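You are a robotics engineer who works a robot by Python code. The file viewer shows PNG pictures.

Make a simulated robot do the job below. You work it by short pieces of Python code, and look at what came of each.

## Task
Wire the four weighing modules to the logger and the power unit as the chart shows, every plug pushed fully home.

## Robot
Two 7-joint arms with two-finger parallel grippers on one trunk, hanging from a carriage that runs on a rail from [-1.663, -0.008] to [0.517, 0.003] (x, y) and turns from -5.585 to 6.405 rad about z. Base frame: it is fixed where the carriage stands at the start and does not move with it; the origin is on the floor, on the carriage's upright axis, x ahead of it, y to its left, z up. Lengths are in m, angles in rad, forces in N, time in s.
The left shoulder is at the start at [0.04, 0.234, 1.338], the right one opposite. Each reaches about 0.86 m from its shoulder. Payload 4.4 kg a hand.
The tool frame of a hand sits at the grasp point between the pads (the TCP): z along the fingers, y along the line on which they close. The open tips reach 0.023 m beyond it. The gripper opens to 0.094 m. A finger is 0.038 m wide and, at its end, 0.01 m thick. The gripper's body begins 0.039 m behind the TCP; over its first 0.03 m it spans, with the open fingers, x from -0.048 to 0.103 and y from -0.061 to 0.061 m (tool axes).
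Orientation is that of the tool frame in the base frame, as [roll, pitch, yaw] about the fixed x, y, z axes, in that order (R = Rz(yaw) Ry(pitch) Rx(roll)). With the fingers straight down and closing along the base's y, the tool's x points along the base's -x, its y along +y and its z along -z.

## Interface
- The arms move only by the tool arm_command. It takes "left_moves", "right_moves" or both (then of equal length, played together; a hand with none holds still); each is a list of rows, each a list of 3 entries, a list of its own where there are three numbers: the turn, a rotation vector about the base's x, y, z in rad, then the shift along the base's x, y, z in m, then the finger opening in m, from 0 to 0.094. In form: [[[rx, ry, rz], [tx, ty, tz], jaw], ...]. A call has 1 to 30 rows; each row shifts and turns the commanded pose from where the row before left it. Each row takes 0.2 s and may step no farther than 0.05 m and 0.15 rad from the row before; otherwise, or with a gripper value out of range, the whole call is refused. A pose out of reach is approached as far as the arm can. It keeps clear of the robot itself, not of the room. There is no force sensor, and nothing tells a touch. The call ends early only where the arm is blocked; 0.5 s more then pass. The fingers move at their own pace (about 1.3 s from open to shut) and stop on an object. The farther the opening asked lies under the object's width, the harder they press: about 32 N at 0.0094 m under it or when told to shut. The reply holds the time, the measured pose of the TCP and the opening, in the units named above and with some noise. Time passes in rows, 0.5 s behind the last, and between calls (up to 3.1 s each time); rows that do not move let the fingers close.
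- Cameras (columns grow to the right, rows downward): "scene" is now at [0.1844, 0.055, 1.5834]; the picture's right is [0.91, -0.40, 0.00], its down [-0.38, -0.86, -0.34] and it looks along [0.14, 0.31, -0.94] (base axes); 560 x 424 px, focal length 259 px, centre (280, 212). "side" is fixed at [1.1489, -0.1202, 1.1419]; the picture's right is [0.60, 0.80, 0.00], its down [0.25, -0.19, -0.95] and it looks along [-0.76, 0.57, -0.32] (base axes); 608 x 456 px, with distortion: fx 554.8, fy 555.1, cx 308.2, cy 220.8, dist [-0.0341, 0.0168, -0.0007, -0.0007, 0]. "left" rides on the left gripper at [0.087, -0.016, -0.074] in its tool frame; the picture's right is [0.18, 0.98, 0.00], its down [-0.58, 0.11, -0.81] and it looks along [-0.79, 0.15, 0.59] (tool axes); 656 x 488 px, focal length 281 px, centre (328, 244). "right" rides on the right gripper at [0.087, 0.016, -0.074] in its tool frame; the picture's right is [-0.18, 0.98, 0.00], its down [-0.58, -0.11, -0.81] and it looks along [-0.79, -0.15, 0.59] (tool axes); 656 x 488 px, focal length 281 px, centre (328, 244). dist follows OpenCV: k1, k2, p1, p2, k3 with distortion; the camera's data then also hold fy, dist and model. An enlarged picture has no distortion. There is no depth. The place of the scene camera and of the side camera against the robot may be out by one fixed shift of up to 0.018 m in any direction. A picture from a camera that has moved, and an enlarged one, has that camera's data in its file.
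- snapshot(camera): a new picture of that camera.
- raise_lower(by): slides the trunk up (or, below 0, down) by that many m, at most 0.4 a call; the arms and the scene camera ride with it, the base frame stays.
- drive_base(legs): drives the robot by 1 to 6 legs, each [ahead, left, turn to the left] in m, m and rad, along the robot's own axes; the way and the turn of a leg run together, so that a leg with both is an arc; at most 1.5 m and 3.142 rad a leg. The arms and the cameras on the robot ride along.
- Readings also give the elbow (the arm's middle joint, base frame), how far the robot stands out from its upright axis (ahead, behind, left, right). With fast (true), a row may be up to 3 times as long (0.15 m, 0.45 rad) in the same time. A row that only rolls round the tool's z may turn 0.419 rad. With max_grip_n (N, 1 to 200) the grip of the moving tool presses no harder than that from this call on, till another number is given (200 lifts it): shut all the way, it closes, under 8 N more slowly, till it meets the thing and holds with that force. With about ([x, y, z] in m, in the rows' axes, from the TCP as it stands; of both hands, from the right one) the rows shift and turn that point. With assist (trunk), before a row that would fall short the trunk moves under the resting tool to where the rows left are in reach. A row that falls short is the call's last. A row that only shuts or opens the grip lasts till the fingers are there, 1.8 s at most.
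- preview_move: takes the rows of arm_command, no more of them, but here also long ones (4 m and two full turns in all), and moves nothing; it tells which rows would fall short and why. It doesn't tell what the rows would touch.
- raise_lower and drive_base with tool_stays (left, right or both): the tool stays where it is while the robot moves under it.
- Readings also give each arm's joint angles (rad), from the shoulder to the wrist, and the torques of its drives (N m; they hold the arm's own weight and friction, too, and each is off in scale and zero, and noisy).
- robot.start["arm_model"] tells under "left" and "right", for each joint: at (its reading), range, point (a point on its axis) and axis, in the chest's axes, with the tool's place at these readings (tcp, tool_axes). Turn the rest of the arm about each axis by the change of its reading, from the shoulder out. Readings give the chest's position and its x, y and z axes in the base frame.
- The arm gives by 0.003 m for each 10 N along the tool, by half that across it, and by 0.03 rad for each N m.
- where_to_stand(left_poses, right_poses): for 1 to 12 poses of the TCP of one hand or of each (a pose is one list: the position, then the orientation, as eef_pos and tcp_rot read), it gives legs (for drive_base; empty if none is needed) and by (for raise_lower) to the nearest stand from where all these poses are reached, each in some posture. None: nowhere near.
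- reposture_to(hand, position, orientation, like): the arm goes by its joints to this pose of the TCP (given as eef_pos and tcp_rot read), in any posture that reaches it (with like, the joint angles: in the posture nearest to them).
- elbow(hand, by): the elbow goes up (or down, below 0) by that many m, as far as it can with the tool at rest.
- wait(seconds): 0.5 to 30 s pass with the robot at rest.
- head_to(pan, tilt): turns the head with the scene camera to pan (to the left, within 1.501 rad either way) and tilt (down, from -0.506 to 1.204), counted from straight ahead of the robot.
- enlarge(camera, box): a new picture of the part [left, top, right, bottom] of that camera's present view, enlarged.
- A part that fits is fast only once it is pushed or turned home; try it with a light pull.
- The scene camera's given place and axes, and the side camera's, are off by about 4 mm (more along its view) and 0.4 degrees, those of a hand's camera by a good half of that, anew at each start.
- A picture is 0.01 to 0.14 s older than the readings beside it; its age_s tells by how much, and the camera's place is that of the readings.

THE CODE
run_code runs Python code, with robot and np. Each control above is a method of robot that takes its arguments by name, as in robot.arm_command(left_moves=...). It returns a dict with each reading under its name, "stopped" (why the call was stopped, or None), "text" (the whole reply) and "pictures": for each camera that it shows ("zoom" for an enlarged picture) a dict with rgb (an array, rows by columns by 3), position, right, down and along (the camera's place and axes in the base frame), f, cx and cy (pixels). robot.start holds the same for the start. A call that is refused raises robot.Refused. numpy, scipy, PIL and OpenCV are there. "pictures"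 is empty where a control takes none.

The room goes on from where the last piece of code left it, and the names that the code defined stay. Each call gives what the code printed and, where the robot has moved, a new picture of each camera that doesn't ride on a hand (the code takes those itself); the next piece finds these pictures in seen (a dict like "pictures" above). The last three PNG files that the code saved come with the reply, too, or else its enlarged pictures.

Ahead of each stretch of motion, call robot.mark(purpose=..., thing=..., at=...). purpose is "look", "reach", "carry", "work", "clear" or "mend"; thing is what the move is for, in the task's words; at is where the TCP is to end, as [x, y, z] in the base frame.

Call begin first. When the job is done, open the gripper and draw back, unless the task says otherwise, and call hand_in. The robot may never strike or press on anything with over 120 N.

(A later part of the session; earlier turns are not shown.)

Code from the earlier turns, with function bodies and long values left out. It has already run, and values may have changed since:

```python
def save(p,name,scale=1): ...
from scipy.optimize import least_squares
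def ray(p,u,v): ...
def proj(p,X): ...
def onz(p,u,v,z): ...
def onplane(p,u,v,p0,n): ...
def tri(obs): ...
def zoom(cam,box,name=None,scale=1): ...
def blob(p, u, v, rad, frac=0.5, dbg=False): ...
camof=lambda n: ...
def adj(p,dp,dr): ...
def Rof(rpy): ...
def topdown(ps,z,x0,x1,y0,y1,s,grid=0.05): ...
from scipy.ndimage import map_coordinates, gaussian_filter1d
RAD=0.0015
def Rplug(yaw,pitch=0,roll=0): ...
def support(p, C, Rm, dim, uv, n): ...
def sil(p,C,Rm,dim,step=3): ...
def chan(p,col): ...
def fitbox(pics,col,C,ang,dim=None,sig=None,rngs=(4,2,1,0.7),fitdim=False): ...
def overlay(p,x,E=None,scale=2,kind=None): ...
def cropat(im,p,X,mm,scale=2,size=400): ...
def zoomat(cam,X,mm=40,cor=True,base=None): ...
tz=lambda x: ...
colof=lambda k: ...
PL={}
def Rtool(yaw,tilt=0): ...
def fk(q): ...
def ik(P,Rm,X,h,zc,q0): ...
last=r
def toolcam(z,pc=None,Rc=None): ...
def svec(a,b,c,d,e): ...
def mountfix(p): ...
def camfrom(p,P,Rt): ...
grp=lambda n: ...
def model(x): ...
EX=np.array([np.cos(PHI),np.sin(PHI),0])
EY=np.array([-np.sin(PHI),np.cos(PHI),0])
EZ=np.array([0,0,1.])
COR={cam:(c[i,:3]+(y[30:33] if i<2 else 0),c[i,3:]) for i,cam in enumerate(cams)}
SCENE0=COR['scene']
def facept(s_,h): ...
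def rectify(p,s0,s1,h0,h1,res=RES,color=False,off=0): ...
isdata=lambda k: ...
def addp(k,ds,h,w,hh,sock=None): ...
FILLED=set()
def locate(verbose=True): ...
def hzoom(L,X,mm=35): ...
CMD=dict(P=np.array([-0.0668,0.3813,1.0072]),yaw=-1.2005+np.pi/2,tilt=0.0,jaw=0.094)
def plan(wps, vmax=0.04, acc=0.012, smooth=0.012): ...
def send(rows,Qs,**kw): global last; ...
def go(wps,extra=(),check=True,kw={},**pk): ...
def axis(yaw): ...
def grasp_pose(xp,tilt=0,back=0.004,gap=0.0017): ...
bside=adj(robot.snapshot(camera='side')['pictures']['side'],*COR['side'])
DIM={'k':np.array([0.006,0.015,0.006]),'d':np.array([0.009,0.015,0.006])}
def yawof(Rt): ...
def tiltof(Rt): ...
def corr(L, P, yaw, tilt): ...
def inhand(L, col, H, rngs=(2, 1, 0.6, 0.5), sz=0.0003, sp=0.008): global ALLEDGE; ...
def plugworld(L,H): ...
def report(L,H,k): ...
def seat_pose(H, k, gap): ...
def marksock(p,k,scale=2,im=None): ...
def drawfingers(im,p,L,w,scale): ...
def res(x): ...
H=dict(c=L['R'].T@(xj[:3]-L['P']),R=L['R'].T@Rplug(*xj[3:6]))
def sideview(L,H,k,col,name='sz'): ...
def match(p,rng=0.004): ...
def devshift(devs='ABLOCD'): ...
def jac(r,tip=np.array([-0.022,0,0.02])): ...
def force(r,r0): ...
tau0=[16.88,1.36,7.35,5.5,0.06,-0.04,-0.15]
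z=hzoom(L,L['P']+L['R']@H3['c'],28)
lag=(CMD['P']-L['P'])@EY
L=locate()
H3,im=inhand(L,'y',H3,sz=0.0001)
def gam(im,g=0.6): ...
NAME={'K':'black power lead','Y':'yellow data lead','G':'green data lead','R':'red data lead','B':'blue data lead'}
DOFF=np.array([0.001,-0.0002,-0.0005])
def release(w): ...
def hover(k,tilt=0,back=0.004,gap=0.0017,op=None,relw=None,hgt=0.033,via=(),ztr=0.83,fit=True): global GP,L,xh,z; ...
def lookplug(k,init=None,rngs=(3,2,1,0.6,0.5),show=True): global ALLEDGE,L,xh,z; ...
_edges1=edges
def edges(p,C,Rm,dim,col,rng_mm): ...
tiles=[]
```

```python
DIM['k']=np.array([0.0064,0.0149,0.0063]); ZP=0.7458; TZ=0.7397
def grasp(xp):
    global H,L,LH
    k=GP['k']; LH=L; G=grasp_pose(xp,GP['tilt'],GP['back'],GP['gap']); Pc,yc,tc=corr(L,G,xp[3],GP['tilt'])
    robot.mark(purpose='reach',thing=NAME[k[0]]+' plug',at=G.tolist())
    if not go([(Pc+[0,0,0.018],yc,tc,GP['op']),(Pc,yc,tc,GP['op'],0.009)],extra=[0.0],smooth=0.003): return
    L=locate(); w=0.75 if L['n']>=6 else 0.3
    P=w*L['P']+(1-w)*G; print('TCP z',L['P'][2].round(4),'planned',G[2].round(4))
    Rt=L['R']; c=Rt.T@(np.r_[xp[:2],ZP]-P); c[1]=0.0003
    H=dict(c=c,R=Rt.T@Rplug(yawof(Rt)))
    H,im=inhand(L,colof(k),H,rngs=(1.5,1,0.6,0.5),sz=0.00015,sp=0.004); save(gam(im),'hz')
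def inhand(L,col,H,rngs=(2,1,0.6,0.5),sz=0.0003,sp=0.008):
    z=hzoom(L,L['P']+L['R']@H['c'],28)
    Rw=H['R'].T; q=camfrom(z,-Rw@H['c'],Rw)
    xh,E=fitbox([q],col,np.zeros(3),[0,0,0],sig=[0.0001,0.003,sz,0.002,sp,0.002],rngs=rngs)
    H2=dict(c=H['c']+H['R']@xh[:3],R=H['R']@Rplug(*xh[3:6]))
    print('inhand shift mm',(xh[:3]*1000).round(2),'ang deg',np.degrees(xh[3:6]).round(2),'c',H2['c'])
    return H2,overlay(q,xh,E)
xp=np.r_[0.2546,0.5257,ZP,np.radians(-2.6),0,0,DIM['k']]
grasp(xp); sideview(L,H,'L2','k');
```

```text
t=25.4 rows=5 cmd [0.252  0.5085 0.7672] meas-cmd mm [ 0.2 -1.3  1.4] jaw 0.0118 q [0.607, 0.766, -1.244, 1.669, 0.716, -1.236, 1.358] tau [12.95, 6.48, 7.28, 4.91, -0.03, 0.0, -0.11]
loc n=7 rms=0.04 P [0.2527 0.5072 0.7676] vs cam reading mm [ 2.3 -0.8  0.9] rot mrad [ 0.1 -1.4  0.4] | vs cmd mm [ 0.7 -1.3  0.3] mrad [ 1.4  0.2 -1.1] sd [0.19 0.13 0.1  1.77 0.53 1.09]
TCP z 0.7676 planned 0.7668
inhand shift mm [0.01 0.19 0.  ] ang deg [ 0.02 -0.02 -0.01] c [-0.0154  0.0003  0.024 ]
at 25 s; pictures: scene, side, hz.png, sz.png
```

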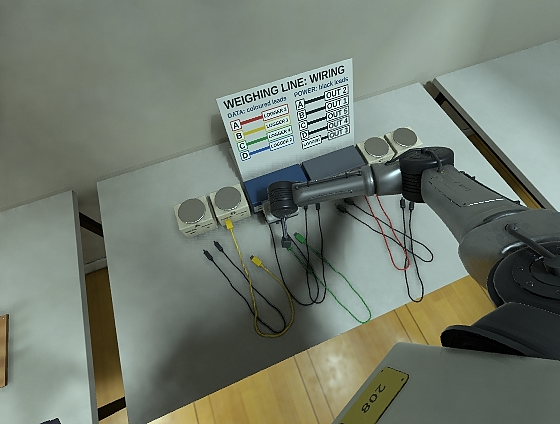

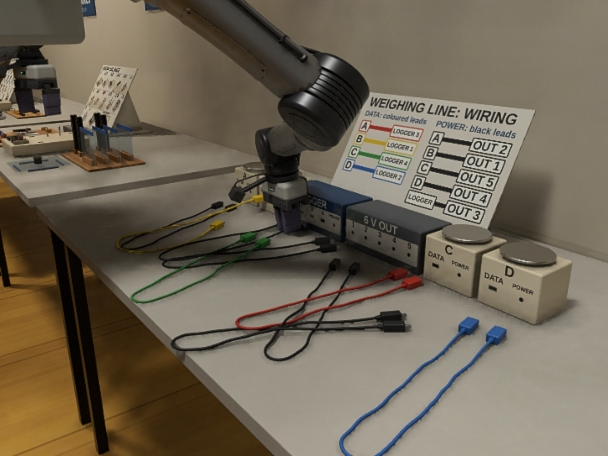

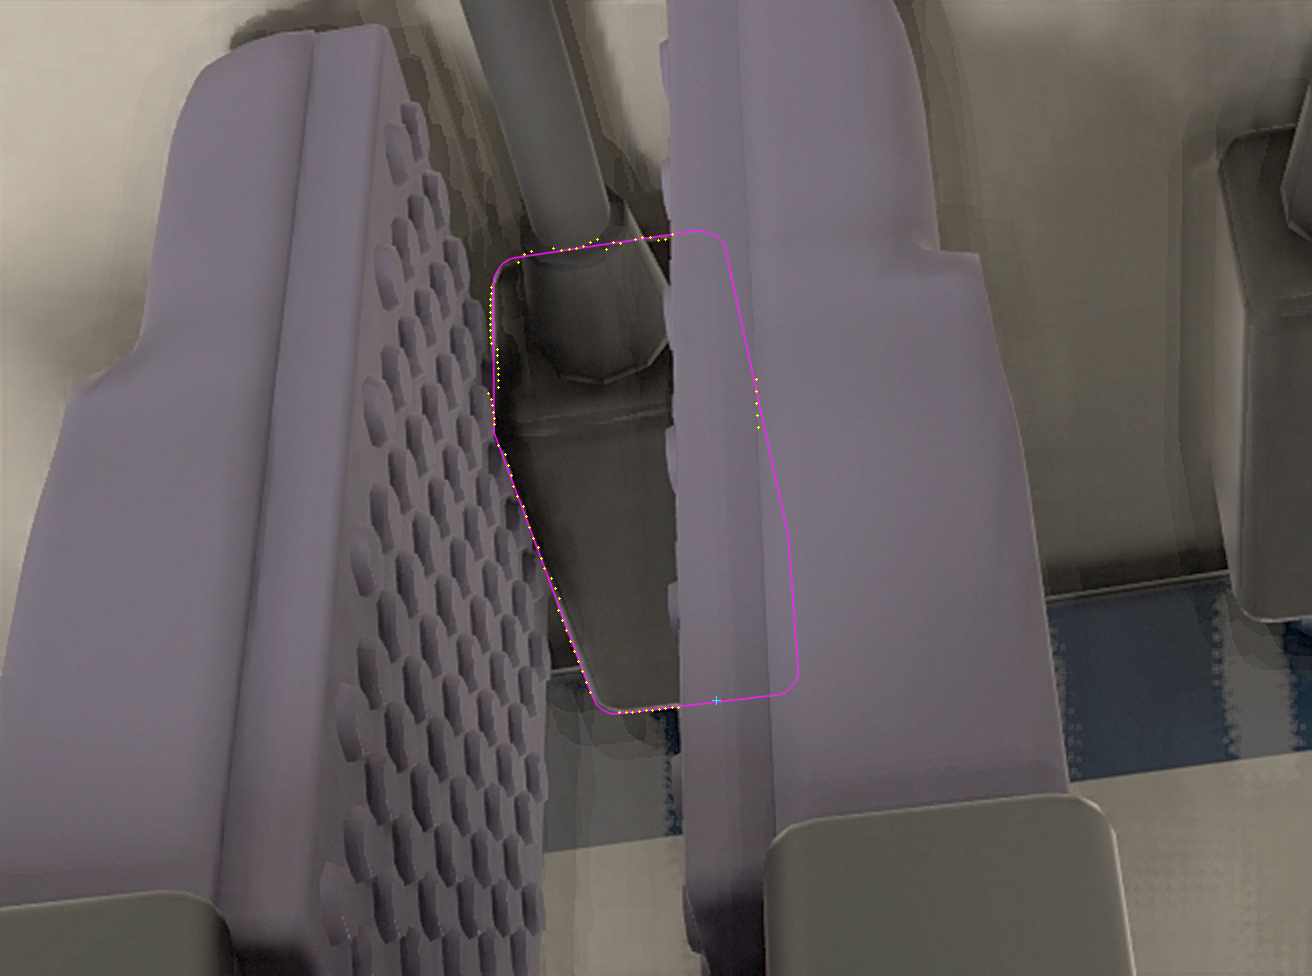

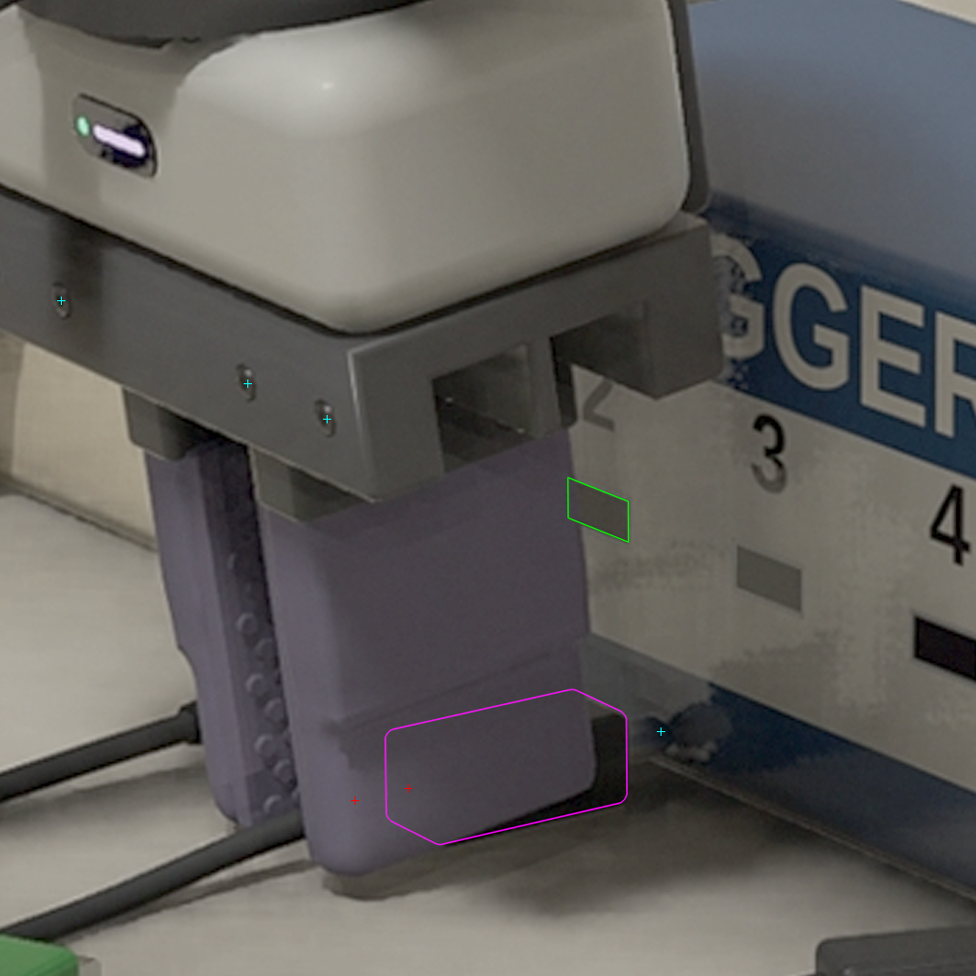

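```python
SNAME={'Ad':'module A DATA','Ap':'module A POWER','Bd':'module B DATA','Bp':'module B POWER','Cd':'module C DATA','Cp':'module C POWER','Dd':'module D DATA','Dp':'module D POWER','Lp':'LOGGER POWER'}
for i in range(1,6): SNAME['L%d'%i]='LOGGER %d'%i; SNAME['O%d'%i]='OUT %d'%i
def carry(s,via,gap=0.019,vmax=0.035,smooth=0.012):
    global L,H,TAU0,SOCK
    k=GP['k']; SOCK=s; Ps,ys,ts=seat_pose(H,s,gap); Pc=Ps-DOFF; P0=CMD['P'].copy(); y0=CMD['yaw']
    robot.mark(purpose='carry',thing='%s to %s'%(NAME[k[0]],SNAME[s]),at=Ps.tolist())
    pts=[P0+[0,-0.002,0.022]]+[np.array(v,float) for v in via]+[Pc+[0,-0.016,0.012]]
    d=np.cumsum([np.linalg.norm(b-a) for a,b in zip([P0]+pts[:-1],pts)]); f=np.clip((d-d[0])/(d[-1]-d[0])*1.2,0,1)
    wps=[(p_,y0+(ys-y0)*fi,ts,0.0) for p_,fi in zip(pts,f)]; wps[0]=wps[0]+(0.015,)
    if not go(wps+[(Pc,ys,ts,0.0,0.01)],vmax=vmax,smooth=smooth): return
    TAU0=list(last['right_joint torques']); check(s)
def check(s,sz=0.0002,sp=0.006):
    global L,H,DD
    col=colof(GP['k']); L=locate(); H,im=inhand(L,col,H,rngs=(1.5,1,0.6,0.5),sz=sz,sp=sp); DD=report(L,H,s)
    z=hzoom(L,L['P']+L['R']@H['c'],28); a=marksock(z,s,im=gam(im)); b=sideview(L,H,s,col,None)
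    save(np.hstack([a[:,250:1060],b]),'chk')
carry('Bp',[(0.245,0.495,0.835),(0.165,0.475,0.835)])
```

```text
t=28.1 rows=11 cmd [0.1439 0.498  0.7941] meas-cmd mm [-0.1 -1.2  0.9] jaw 0.0117 q [0.705, 0.548, -1.276, 1.618, 0.7, -1.389, 1.408] tau [14.78, 2.81, 8.03, 4.9, -0.08, 0.03, -0.14]
loc n=19 rms=0.06 P [0.1455 0.4968 0.795 ] vs cam reading mm [ 1.1 -1.7 -0.5] rot mrad [ 0.3 -0.8  0.7] | vs cmd mm [ 1.6 -1.2  0.9] mrad [ 1.3 -5.4 -0.8] sd [0.09 0.07 0.1  1.62 0.36 0.6 ]
inhand shift mm [-0.06  0.2  -0.15] ang deg [ 0.01 -0.2  -0.01] c [-0.0156  0.0004  0.0241]
front face vs socket mm: side 0.64 gap 19.81 up 1.23 yaw,pitch,roll deg [-0.04 -0.12 -0.34]
at 28 s; pictures: scene, side, chk.png
```

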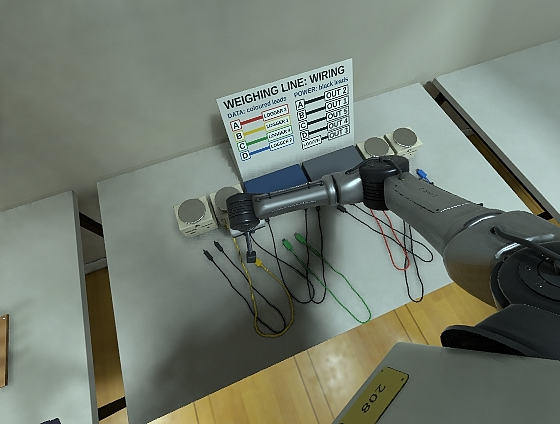

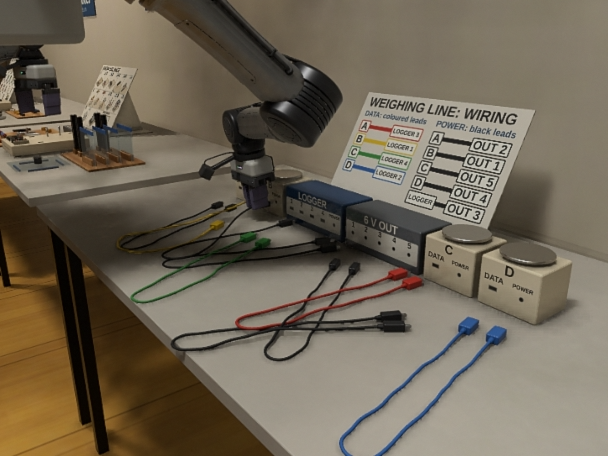

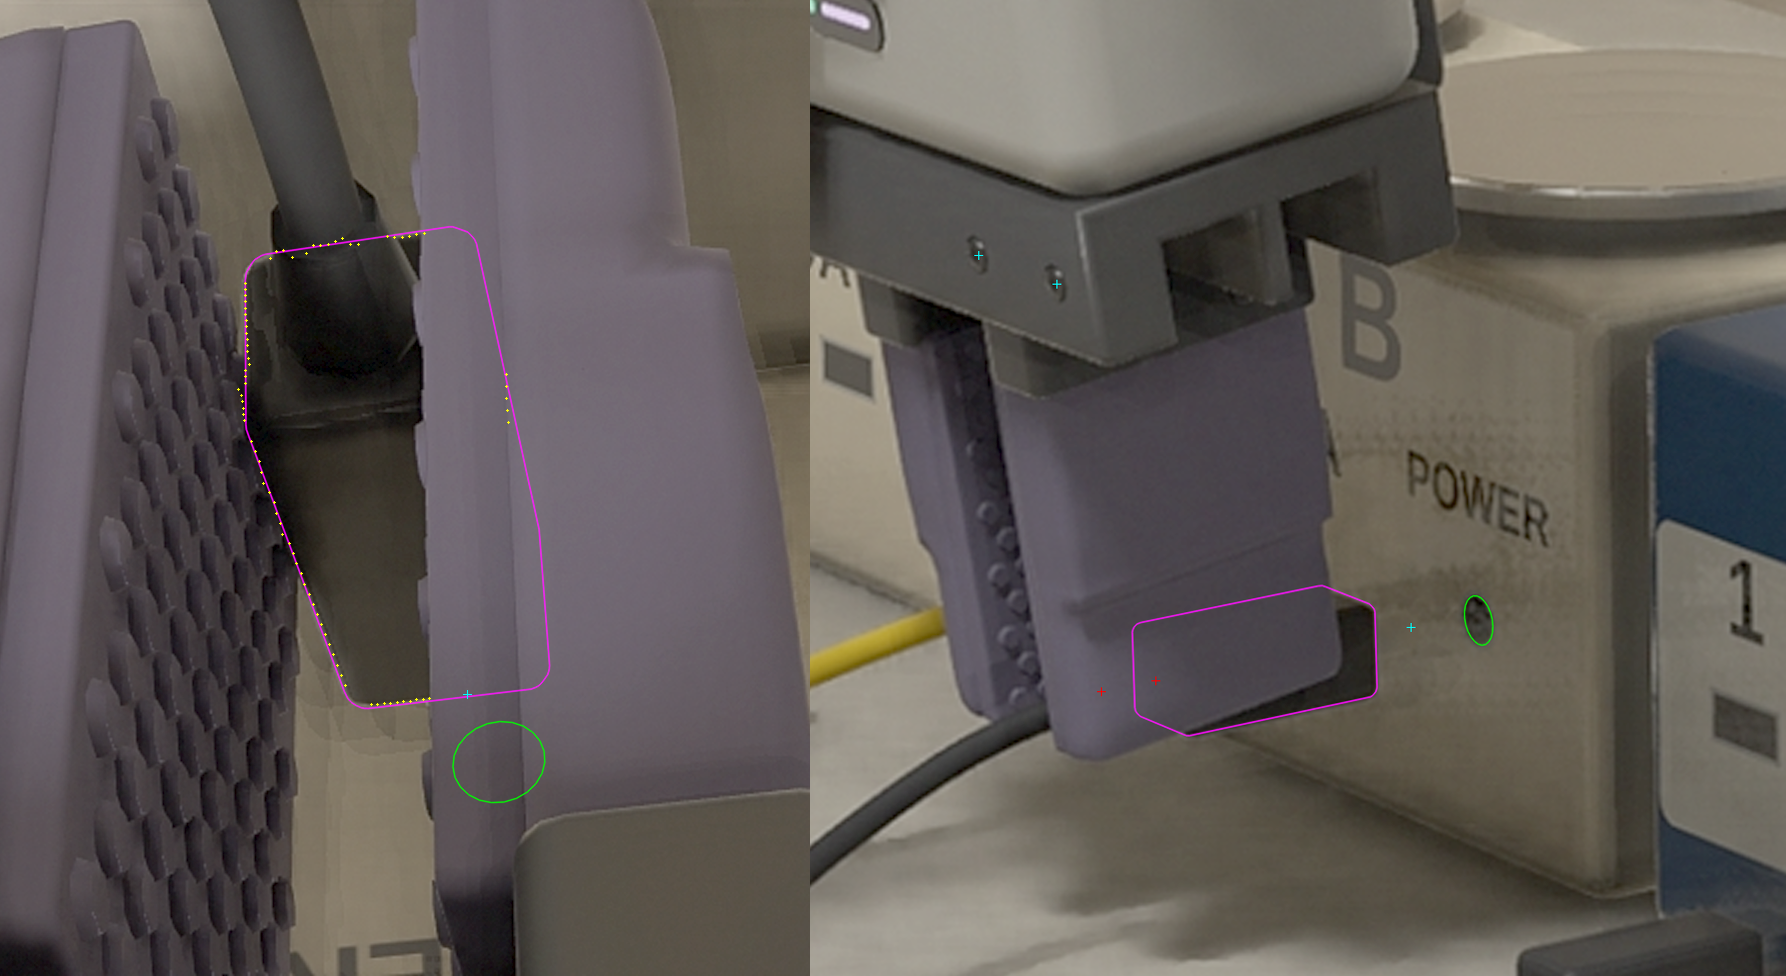

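```python
def advance(s,gap,kz=1.0,kx=1.0,v=0.004):
    d,e=DD; P1=CMD['P']-kx*d[0]*EX-kz*d[2]*EZ
    run=d[1]-gap
    return go([(P1+EY*min(0.002,run*0.4),CMD['yaw'],CMD['tilt'],0),(P1+EY*run,CMD['yaw'],CMD['tilt'],0)],vmax=v,smooth=0.0006)
robot.mark(purpose='work',thing='black plug into module B POWER',at=seat_pose(H,'Bp',0)[0].tolist())
advance('Bp',0.0125,kz=0.6,kx=1.0); TAU0=list(last['right_joint torques']); check('Bp',sz=0.0001,sp=0.003)
if abs(DD[0][0])<0.0012 and abs(DD[0][2])<0.0012:
    advance('Bp',-0.0085); force(last,TAU0); FILLED.add('Bp'); check('Bp',sz=0.0001,sp=0.003); devshift('B')
```

```text
t=28.9 rows=2 cmd [0.1432 0.5053 0.7934] meas-cmd mm [-0.  -0.   1.6] jaw 0.0117 q [0.714, 0.543, -1.271, 1.59, 0.709, -1.381, 1.389] tau [15.41, 2.95, 7.59, 4.98, 0.0, 0.01, -0.15]
loc n=19 rms=0.07 P [0.1449 0.5055 0.7944] vs cam reading mm [ 0.8 -1.3  0.7] rot mrad [ 0.7  0.1 -0.9] | vs cmd mm [1.6 0.2 1. ] mrad [ 0.5 -5.2 -1.7] sd [0.08 0.07 0.09 1.63 0.4  0.58]
inhand shift mm [-0.02  0.01 -0.02] ang deg [ 0.   -0.04 -0.01] c [-0.0156  0.0004  0.0242]
front face vs socket mm: side 0.08 gap 11.07 up 0.59 yaw,pitch,roll deg [-0.09 -0.21 -0.34]
t=30.2 rows=5 cmd [0.1431 0.5249 0.7928] meas-cmd mm [-0.6 -8.8  1.8] jaw 0.0117 q [0.73, 0.531, -1.258, 1.543, 0.731, -1.37, 1.351] tau [19.87, 5.54, 10.23, -0.38, -2.58, 0.97, -0.23]
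force N [-2.9 17.8 -9.3] resid [ 0.12 -1.21 -0.02 -0.36 -0.07 -0.14 -0.02]
loc n=21 rms=0.07 P [0.1444 0.5168 0.794 ] vs cam reading mm [ 2.2 -1.2  1.1] rot mrad [ 0.2 -0.3 -1.7] | vs cmd mm [ 1.3 -8.1  1.2] mrad [-7.2 -6.2 -0.8] sd [0.07 0.06 0.07 1.59 0.4  0.54]
inhand shift mm [ 0.01  0.14 -0.  ] ang deg [ 0.   -0.02 -0.01] c [-0.0158  0.0004  0.0242]
front face vs socket mm: side -0.33 gap -0.16 up -0.13 yaw,pitch,roll deg [-0.03 -0.67 -0.4 ]
dev B 0 None;
at 30 s; pictures: scene, side, chk.png
```

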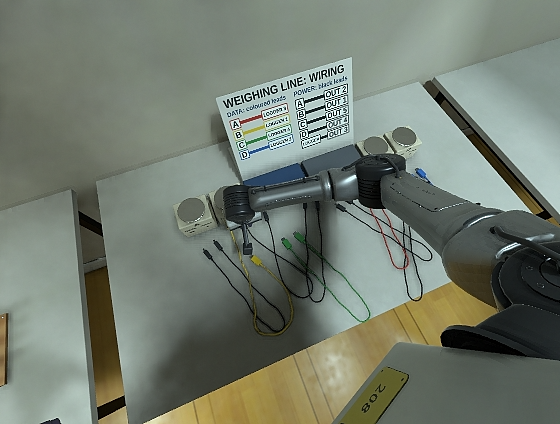

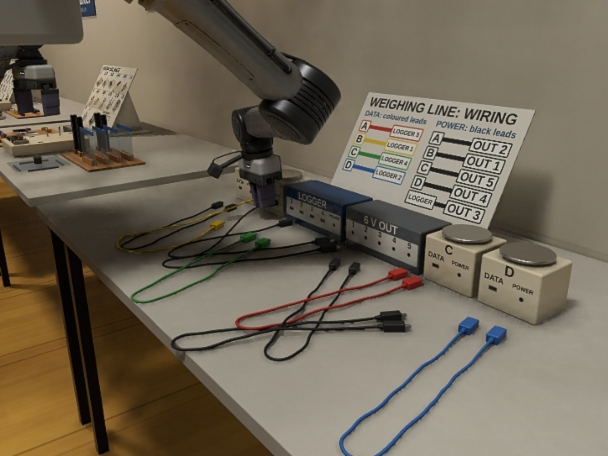

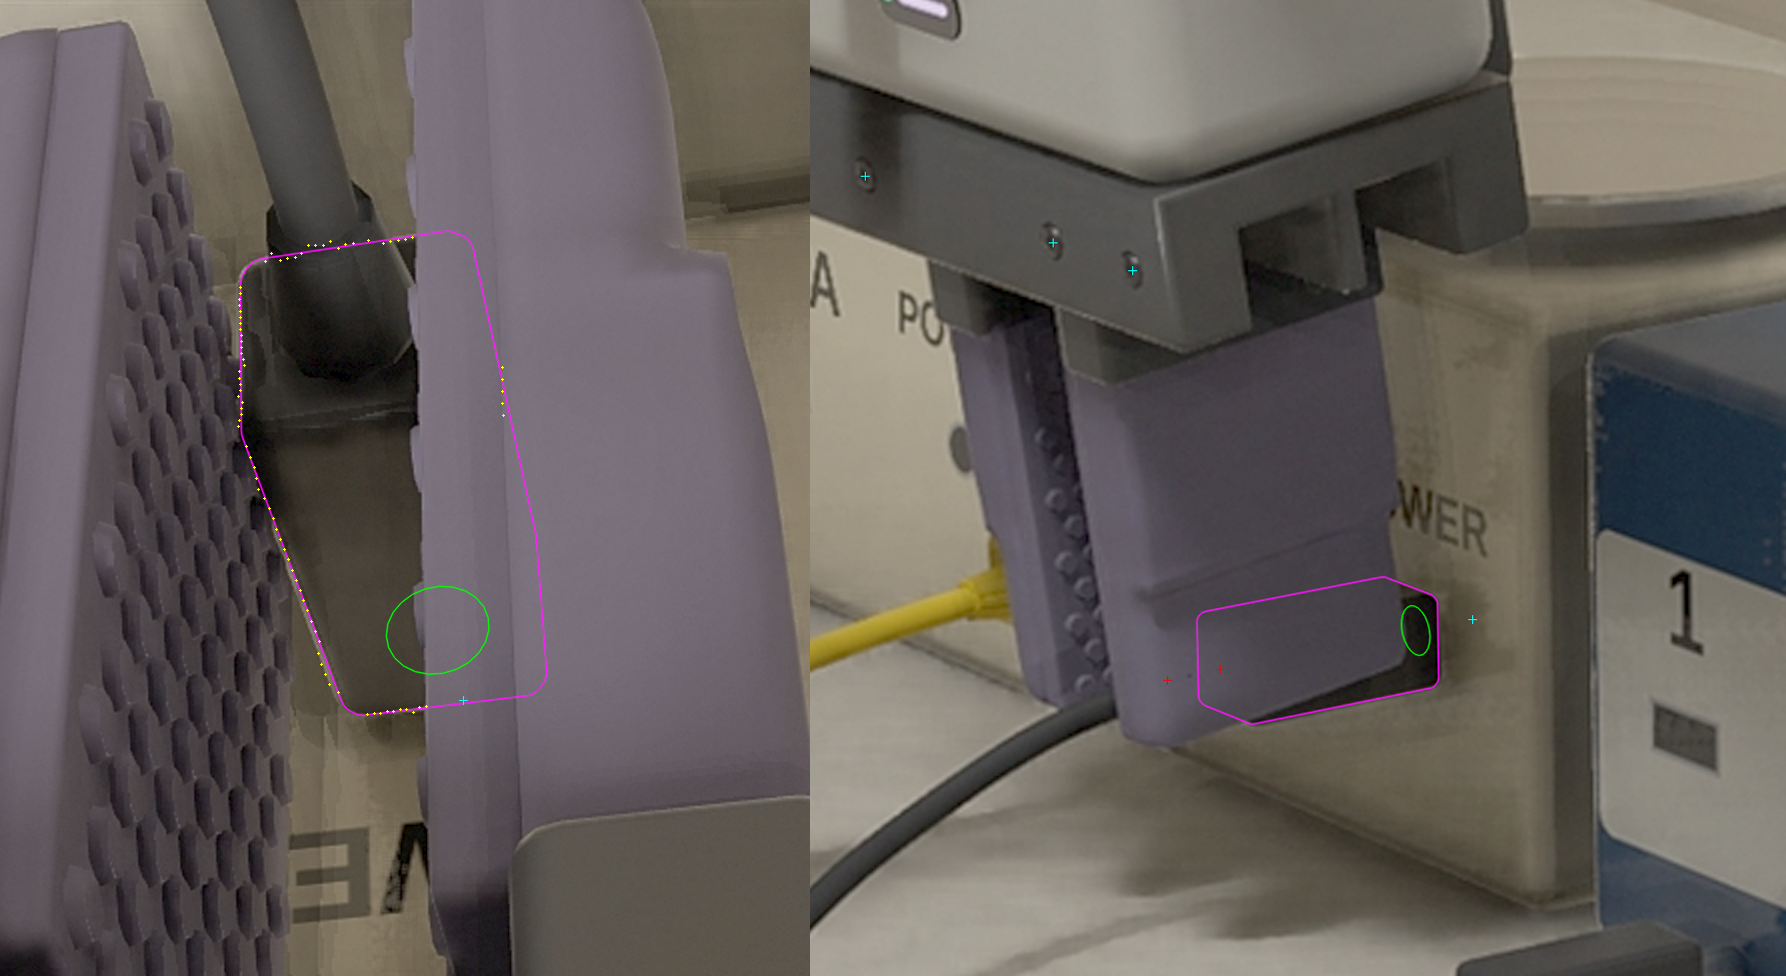

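```python
go([(CMD['P']+EY*0.002+EZ*0.001,CMD['yaw'],CMD['tilt'],0)],vmax=0.002); force(last,TAU0)
L=locate(); report(L,H,'Bp')
def pull(s,dz=0.0,amt=0.0025):
    global L
    lag=(CMD['P']-L['P'])@EY+YOFF
    robot.mark(purpose='work',thing='light pull on the plug in '+SNAME[s],at=L['P'].tolist())
    go([(CMD['P']-EY*(lag+amt)-EZ*dz,CMD['yaw'],CMD['tilt'],0)],vmax=0.005,check=False); force(last,TAU0); check(s,sz=0.0001,sp=0.003)
YOFF=0.0
pull('Bp',dz=0.001)
```

```text
t=30.8 rows=2 cmd [0.1431 0.5269 0.7938] meas-cmd mm [ -0.6 -10.7   0.9] jaw 0.0117 q [0.73, 0.532, -1.258, 1.541, 0.737, -1.37, 1.346] tau [20.54, 5.92, 11.33, 0.09, -2.78, 1.32, -0.25]
force N [-4.  19.1 -8.5] resid [-0.45 -0.48  0.37 -0.09 -0.04 -0.05 -0.01]
loc n=21 rms=0.07 P [0.1444 0.5169 0.7941] vs cam reading mm [ 0.7 -1.2  0.5] rot mrad [ 0.1  0.8 -0.2] | vs cmd mm [  1.4 -10.    0.3] mrad [-10.3  -5.4   0.3] sd [0.07 0.06 0.07 1.59 0.4  0.54]
front face vs socket mm: side -0.36 gap -0.19 up -0.13 yaw,pitch,roll deg [ 0.03 -0.85 -0.36]
t=31.7 rows=3 cmd [0.1431 0.5144 0.7928] meas-cmd mm [-0.4  1.4  1.5] jaw 0.0117 q [0.719, 0.538, -1.258, 1.559, 0.717, -1.367, 1.36] tau [14.48, 1.61, 6.78, 6.75, 0.33, -0.27, -0.06]
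force N [ 0.7 -4.1  3. ] resid [-0.33 -0.43 -0.43  0.44 -0.2  -0.05  0.08]
loc n=21 rms=0.07 P [0.1446 0.5165 0.7937] vs cam reading mm [ 1.3 -2.   0.6] rot mrad [ 0.1 -2.4  0.1] | vs cmd mm [1.5 2.1 0.9] mrad [ 1.9 -0.2  0.5] sd [0.07 0.06 0.07 1.59 0.4  0.54]
inhand shift mm [ 0.    0.02 -0.01] ang deg [-0.   -0.02 -0.  ] c [-0.0158  0.0004  0.0242]
front face vs socket mm: side -0.34 gap -0.12 up -0.12 yaw,pitch,roll deg [ 0.04 -0.17 -0.07]
at 32 s; pictures: scene, side, chk.png
```

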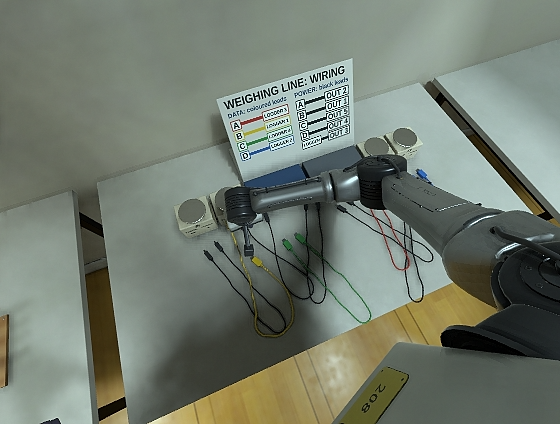

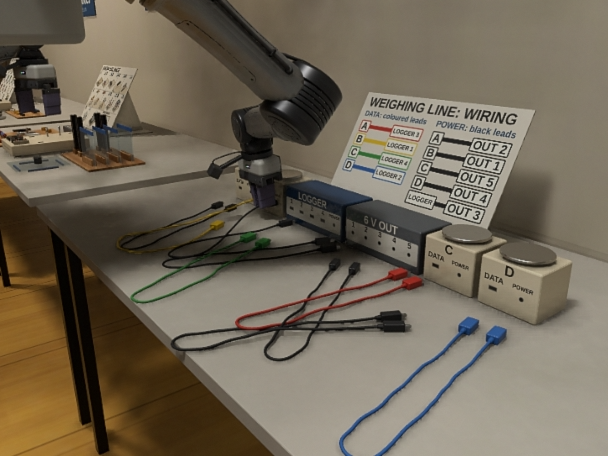

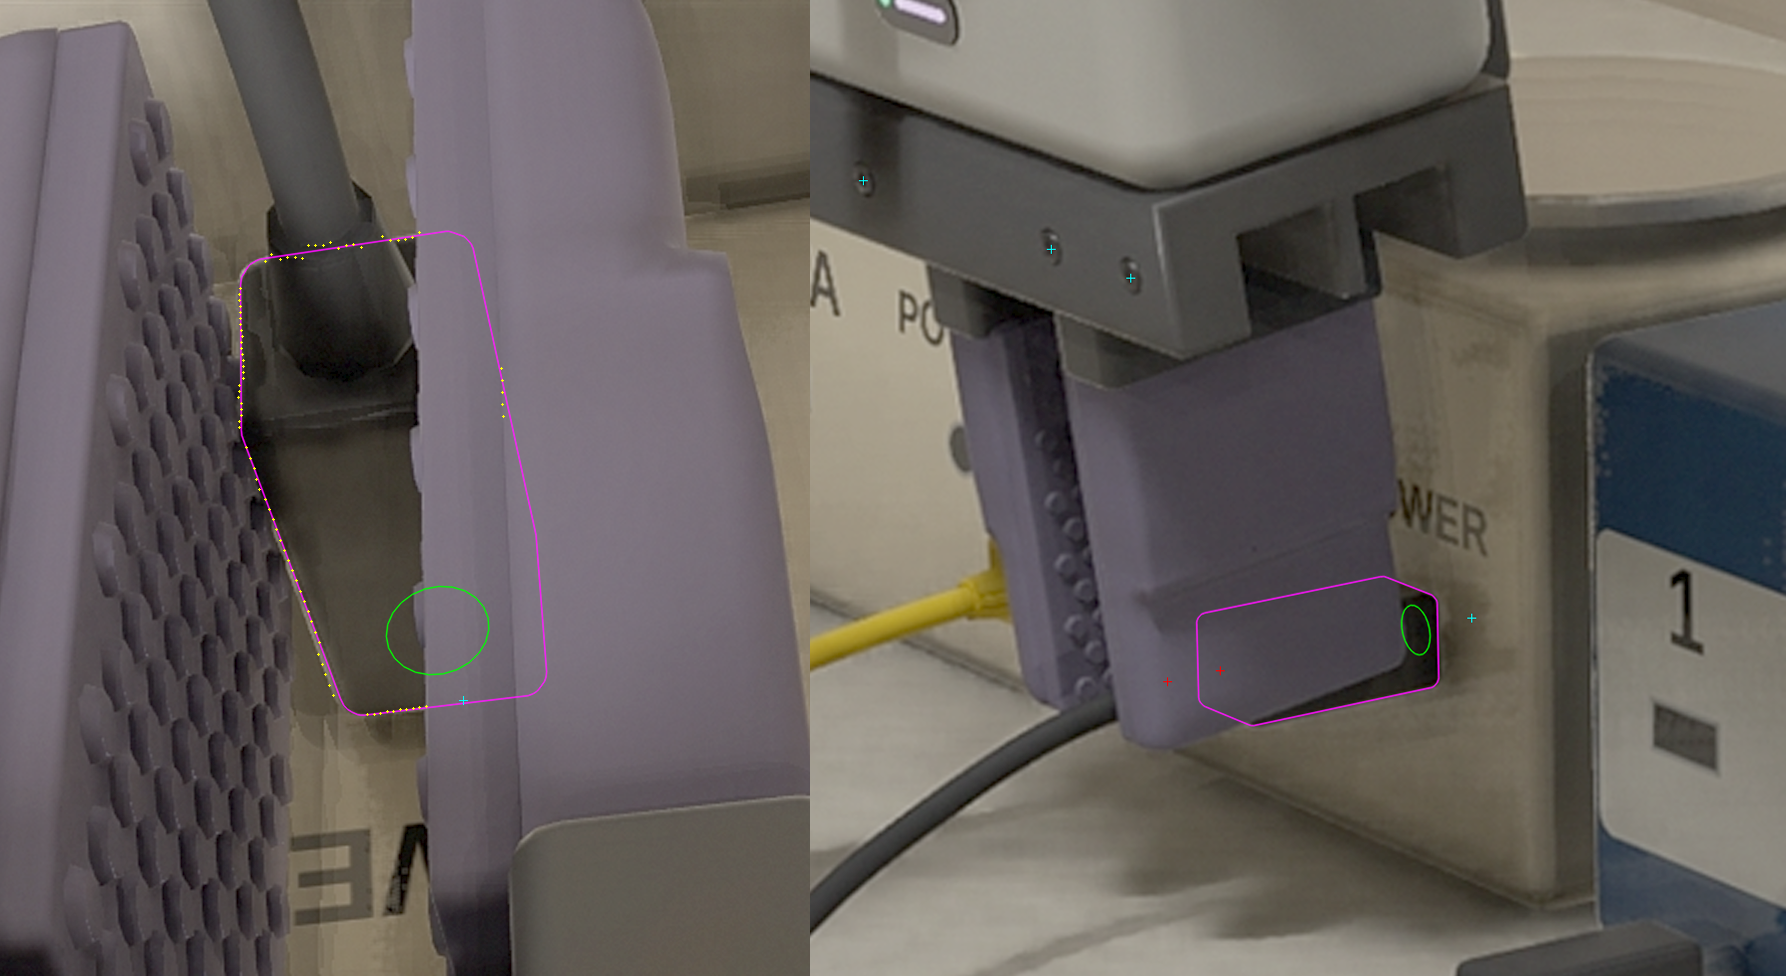

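```python
SCP=[np.r_[SCENE0[0],0,0,0]]
def scenecam():
    b=robot.snapshot(camera='scene')['pictures']['scene']; w0=SCP[0].copy(); zs=[]
    for s_ in(0.08,0.3,0.5,0.7):
        c=proj(adj(b,w0[:3],w0[3:]),facept(s_,0.01)); zs.append(zoom('scene',[c[0]-47,c[1]-35,c[0]+47,c[1]+36]))
    w=w0.copy(); sg=np.r_[[0.003]*3,[0.005]*3]
    for rng in(0.008,0.003):
        M=[(z_,match(adj(z_,w[:3],w[3:]),rng)) for z_ in zs]; n=sum(len(m) for _,m in M)
        if n<3: break
        def r(u):
            y=w0+u*sg; d=np.concatenate([(proj(adj(z_,y[:3],y[3:]),np.array([a[0] for a in m]))-np.array([a[1] for a in m])).ravel()/0.4 for z_,m in M if m])
            return np.r_[np.sign(d)*np.sqrt(4*np.log1p(d*d/4)),u]
        w=w0+least_squares(r,(w-w0)/sg).x*sg
    if n>10: SCP[0]=w
    COR['scene']=(w[:3],w[3:]); return adj(b,w[:3],w[3:]),n
def overview(x0=-0.08,x1=0.88,y0=0.12,y1=0.6,s=1600,name='ov'):
    b,n=scenecam(); ps=[b]
    for X in([0.08,0.25,.743],[0.4,0.25,.743],[0.7,0.27,.743],[0.08,0.45,.743],[0.3,0.45,.743],[0.5,0.45,.743],[0.72,0.45,.743]): ps.append(zoomat('scene',np.array(X),mm=150,base=b))
    a=gam(topdown(ps,0.7445,x0,x1,y0,y1,s),0.75)
    ps=[adj(zoom('side',bx),*COR['side']) for bx in([60,60,588,456],[80,190,300,355],[190,190,370,325],[160,240,420,435],[320,230,560,410])]
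    c=gam(topdown(ps,0.7445,x0,x1,y0,y1,s),0.75); save(np.vstack([a,c]),name); return b
hover('Gb',gap=0.0043,relw=0.020)
overview(); print(SCP)
```

```text
t=32.7 rows=1 cmd [0.1431 0.5144 0.7928] meas-cmd mm [ 1.4 -0.7  1.9] jaw 0.0197 q [0.717, 0.538, -1.258, 1.564, 0.714, -1.368, 1.365] tau [15.24, 2.73, 7.23, 5.47, -0.03, -0.1, -0.12]
t=35.2 rows=10 cmd [0.2897 0.4131 0.8005] meas-cmd mm [0.1 0.5 1.8] jaw 0.0259 q [0.593, 0.949, -1.354, 1.995, 0.803, -1.271, 1.033] tau [10.38, 7.87, 6.79, 4.71, 0.15, -0.15, -0.05]
loc n=8 rms=0.05 P [0.2913 0.4122 0.8014] vs cam reading mm [ 0.2 -1.9 -0.4] rot mrad [ 0.   0.4 -1.1] | vs cmd mm [ 1.6 -0.8  0.9] mrad [ 5.7  2.2 -0.3] sd [0.3  0.17 0.25 1.7  0.46 0.89]
Gb fit [0.2875 0.4199 0.746 ] yaw 24.8 inl 73 moved mm [ 0.2 -0.2 -0.2]
[array([-0.0049, -0.0043, -0.0111, -0.0014, -0.0021,  0.0011])]
at 35 s; pictures: scene, side, hz.png, ov.png
```

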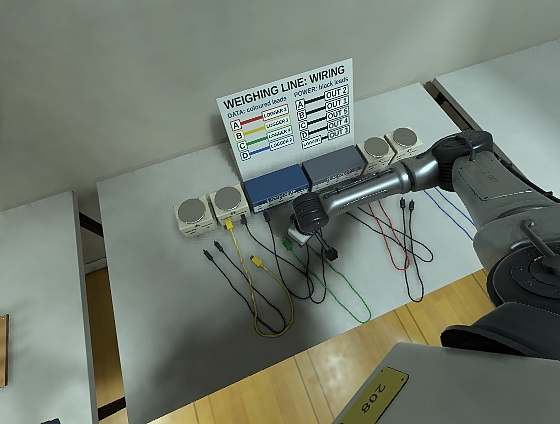

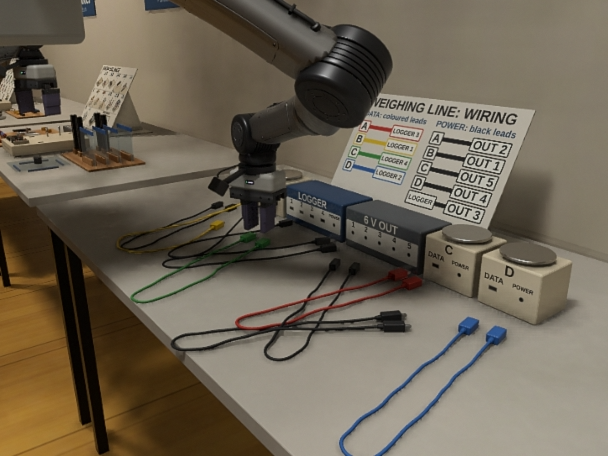

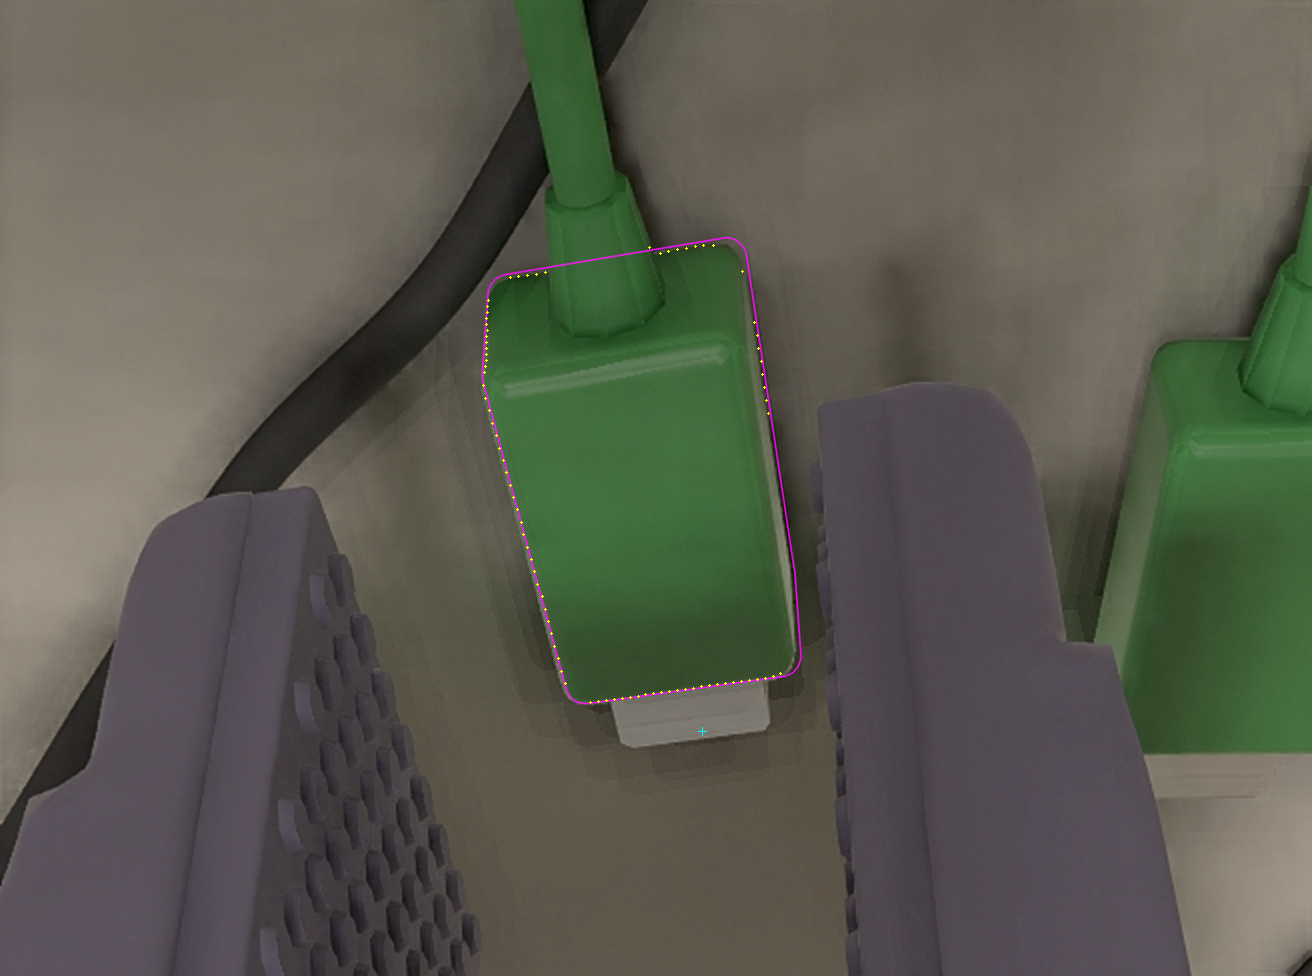

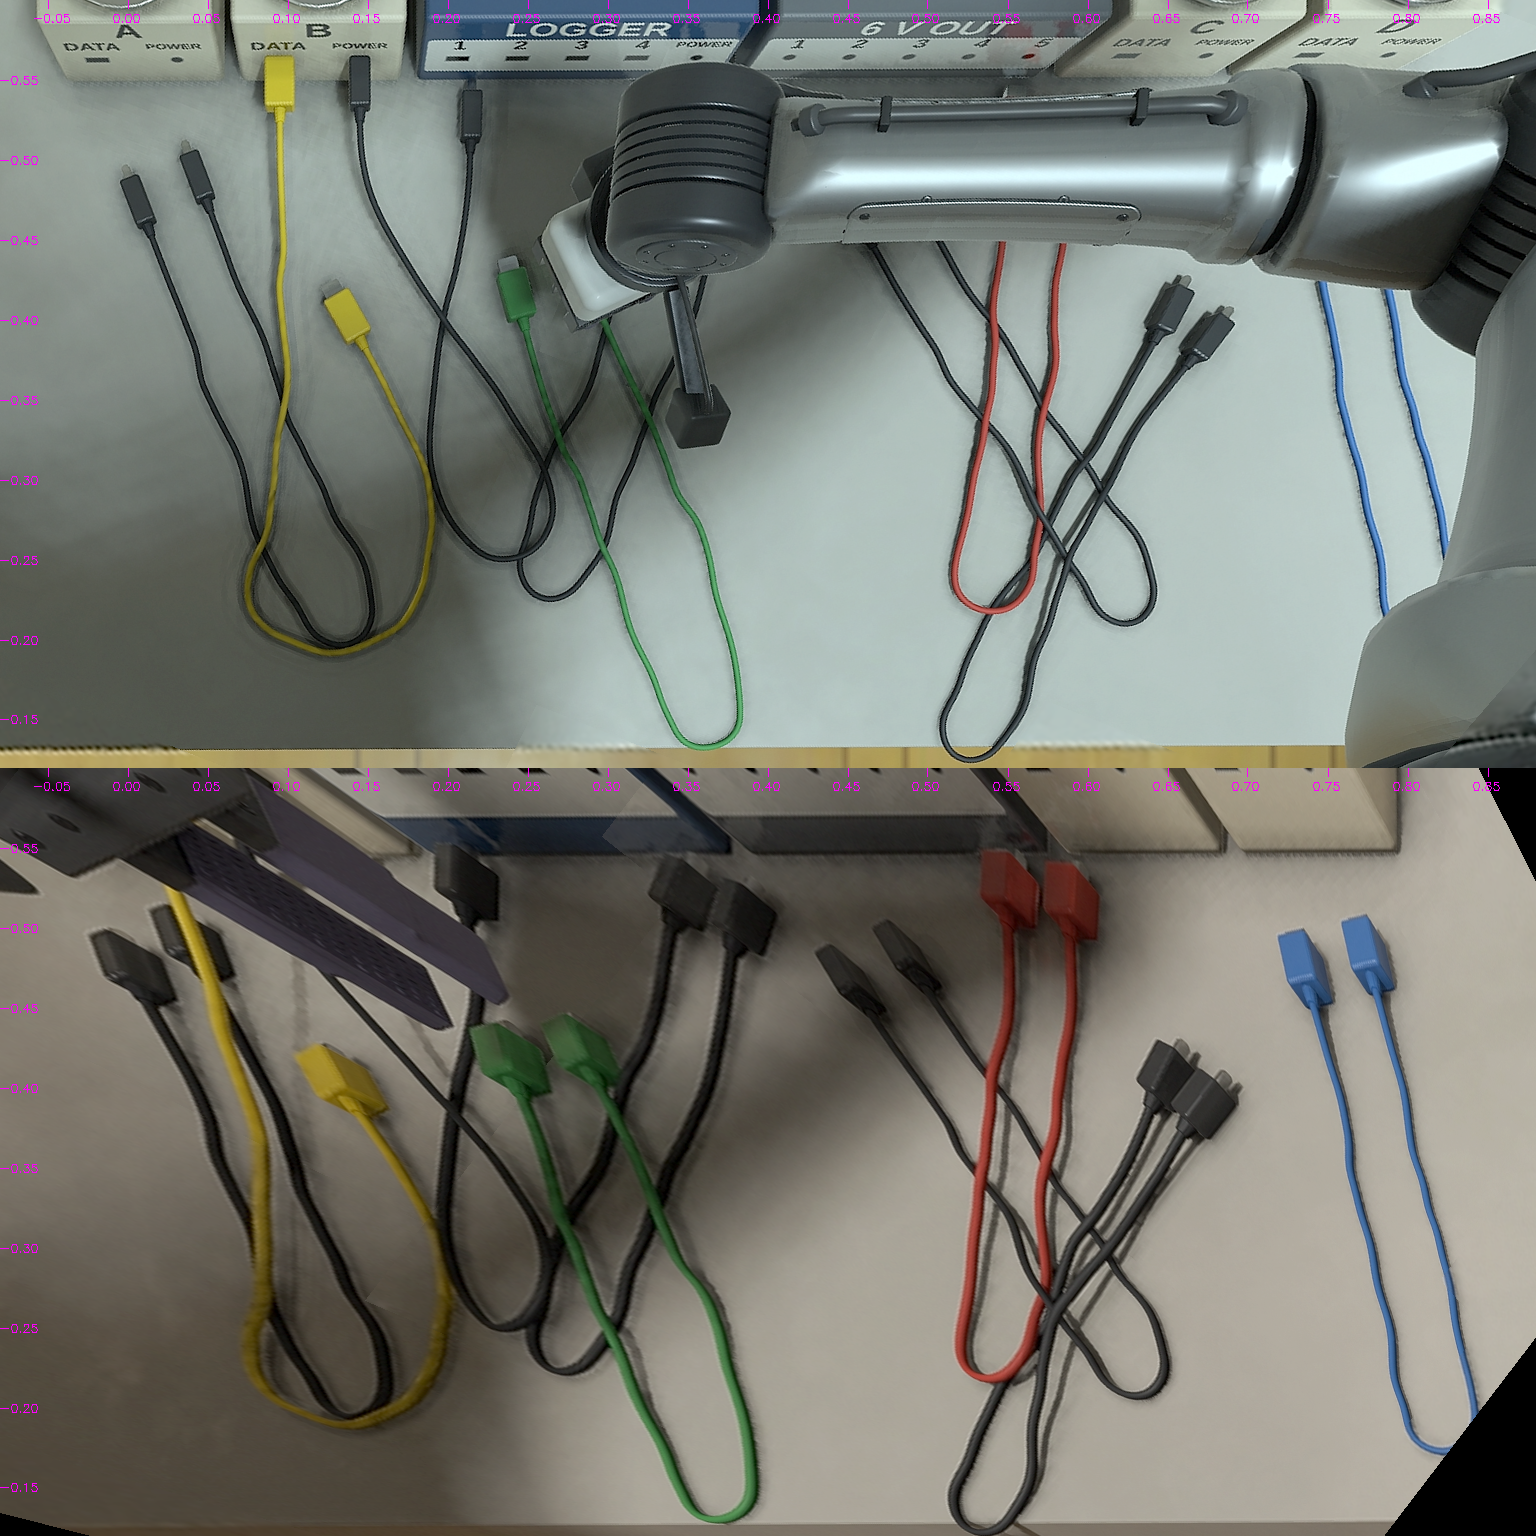

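```python
DOFF=np.array([0.0013,-0.0004,0.0003])
def fillet(pts,r=0.04,n=6):
    # round the corners of a polyline with quadratic curves
    out=[]
    for a,b,c in zip(pts[:-2],pts[1:-1],pts[2:]):
        ra=min(r,0.5*np.linalg.norm(a-b)); rc=min(r,0.5*np.linalg.norm(c-b))
        A=b+(a-b)/np.linalg.norm(a-b)*ra; C=b+(c-b)/np.linalg.norm(c-b)*rc
        for t in np.linspace(0,1,n): out.append((1-t)**2*A+2*t*(1-t)*b+t*t*C)
    return out+[pts[-1]]
def carry(s,via,gap=None,vmax=0.035,lift=(0,-0.002,0.03)):
    global L,H,TAU0,SOCK
    k=GP['k']; gap=gap or (0.0135 if k[0]=='K' else 0.0155); SOCK=s; Ps,ys,ts=seat_pose(H,s,gap); Pc=Ps-DOFF; P0=CMD['P'].copy(); y0=CMD['yaw']; t0=CMD['tilt']
    robot.mark(purpose='carry',thing='%s to %s'%(NAME[k[0]],SNAME[s]),at=Ps.tolist())
    pts=fillet([P0,P0+lift]+[np.array(v,float) for v in via]+[Pc-EY*0.024,Pc])
    d=np.cumsum([np.linalg.norm(b-a) for a,b in zip([P0]+pts[:-1],pts)]); f=np.clip((d-0.015)/max(0.01,d[-1]-0.04),0,1); f=f*f*(3-2*f)
    wps=[(p_,y0+(ys-y0)*fi,t0+(ts-t0)*fi,0.0,0.012 if (di<0.02 or di>d[-1]-0.02) else vmax) for p_,fi,di in zip(pts,f,d)]
    if not go(wps,vmax=vmax,smooth=0.001): return
    TAU0=list(last['right_joint torques']); check(s)
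grasp(xh)
if 0.0155<last['right_gripper_width']<0.0185: carry('L4',[(0.305,0.46,0.803)],vmax=0.03)
```

```text
t=37.1 rows=5 cmd [0.2893 0.4135 0.7661] meas-cmd mm [-0.4 -0.1  1. ] jaw 0.0171 q [0.559, 0.902, -1.365, 1.892, 0.782, -1.218, 1.009] tau [10.4, 7.33, 6.67, 5.14, 0.19, -0.06, -0.1]
loc n=1 rms=0.01 P [0.2905 0.413  0.7666] vs cam reading mm [ 2.1 -1.2 -0. ] rot mrad [-0.3  0.3 -0.3] | vs cmd mm [ 1.2 -0.5  0.5] mrad [-2.3 -0.9 -1.9] sd [0.69 1.11 0.49 1.77 1.77 1.74]
TCP z 0.7666 planned 0.767
inhand shift mm [0.04 0.47 0.01] ang deg [ 0.02 -0.03 -0.  ] c [-0.0085  0.0003  0.021 ]
t=39.7 rows=10 cmd [0.3105 0.5126 0.7927] meas-cmd mm [ 0.4 -1.4  2.1] jaw 0.0171 q [0.639, 0.913, -1.229, 1.703, 0.967, -1.239, 1.161] tau [12.01, 8.85, 7.71, 4.85, 0.05, -0.04, -0.09]
loc n=17 rms=0.06 P [0.3112 0.5123 0.7937] vs cam reading mm [ 0.  -1.3  1.6] rot mrad [1.  0.7 0.4] | vs cmd mm [ 0.7 -0.4  1. ] mrad [ 1.4 -2.7  2.7] sd [0.09 0.08 0.09 1.57 0.51 0.64]
inhand shift mm [-0.03  0.11 -0.05] ang deg [ 0.   -0.06  0.  ] c [-0.0086  0.0003  0.021 ]
front face vs socket mm: side -0.66 gap 15.36 up 0.64 yaw,pitch,roll deg [ 0.16  0.02 -0.16]
at 40 s; pictures: scene, side, hz.png, chk.png
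```

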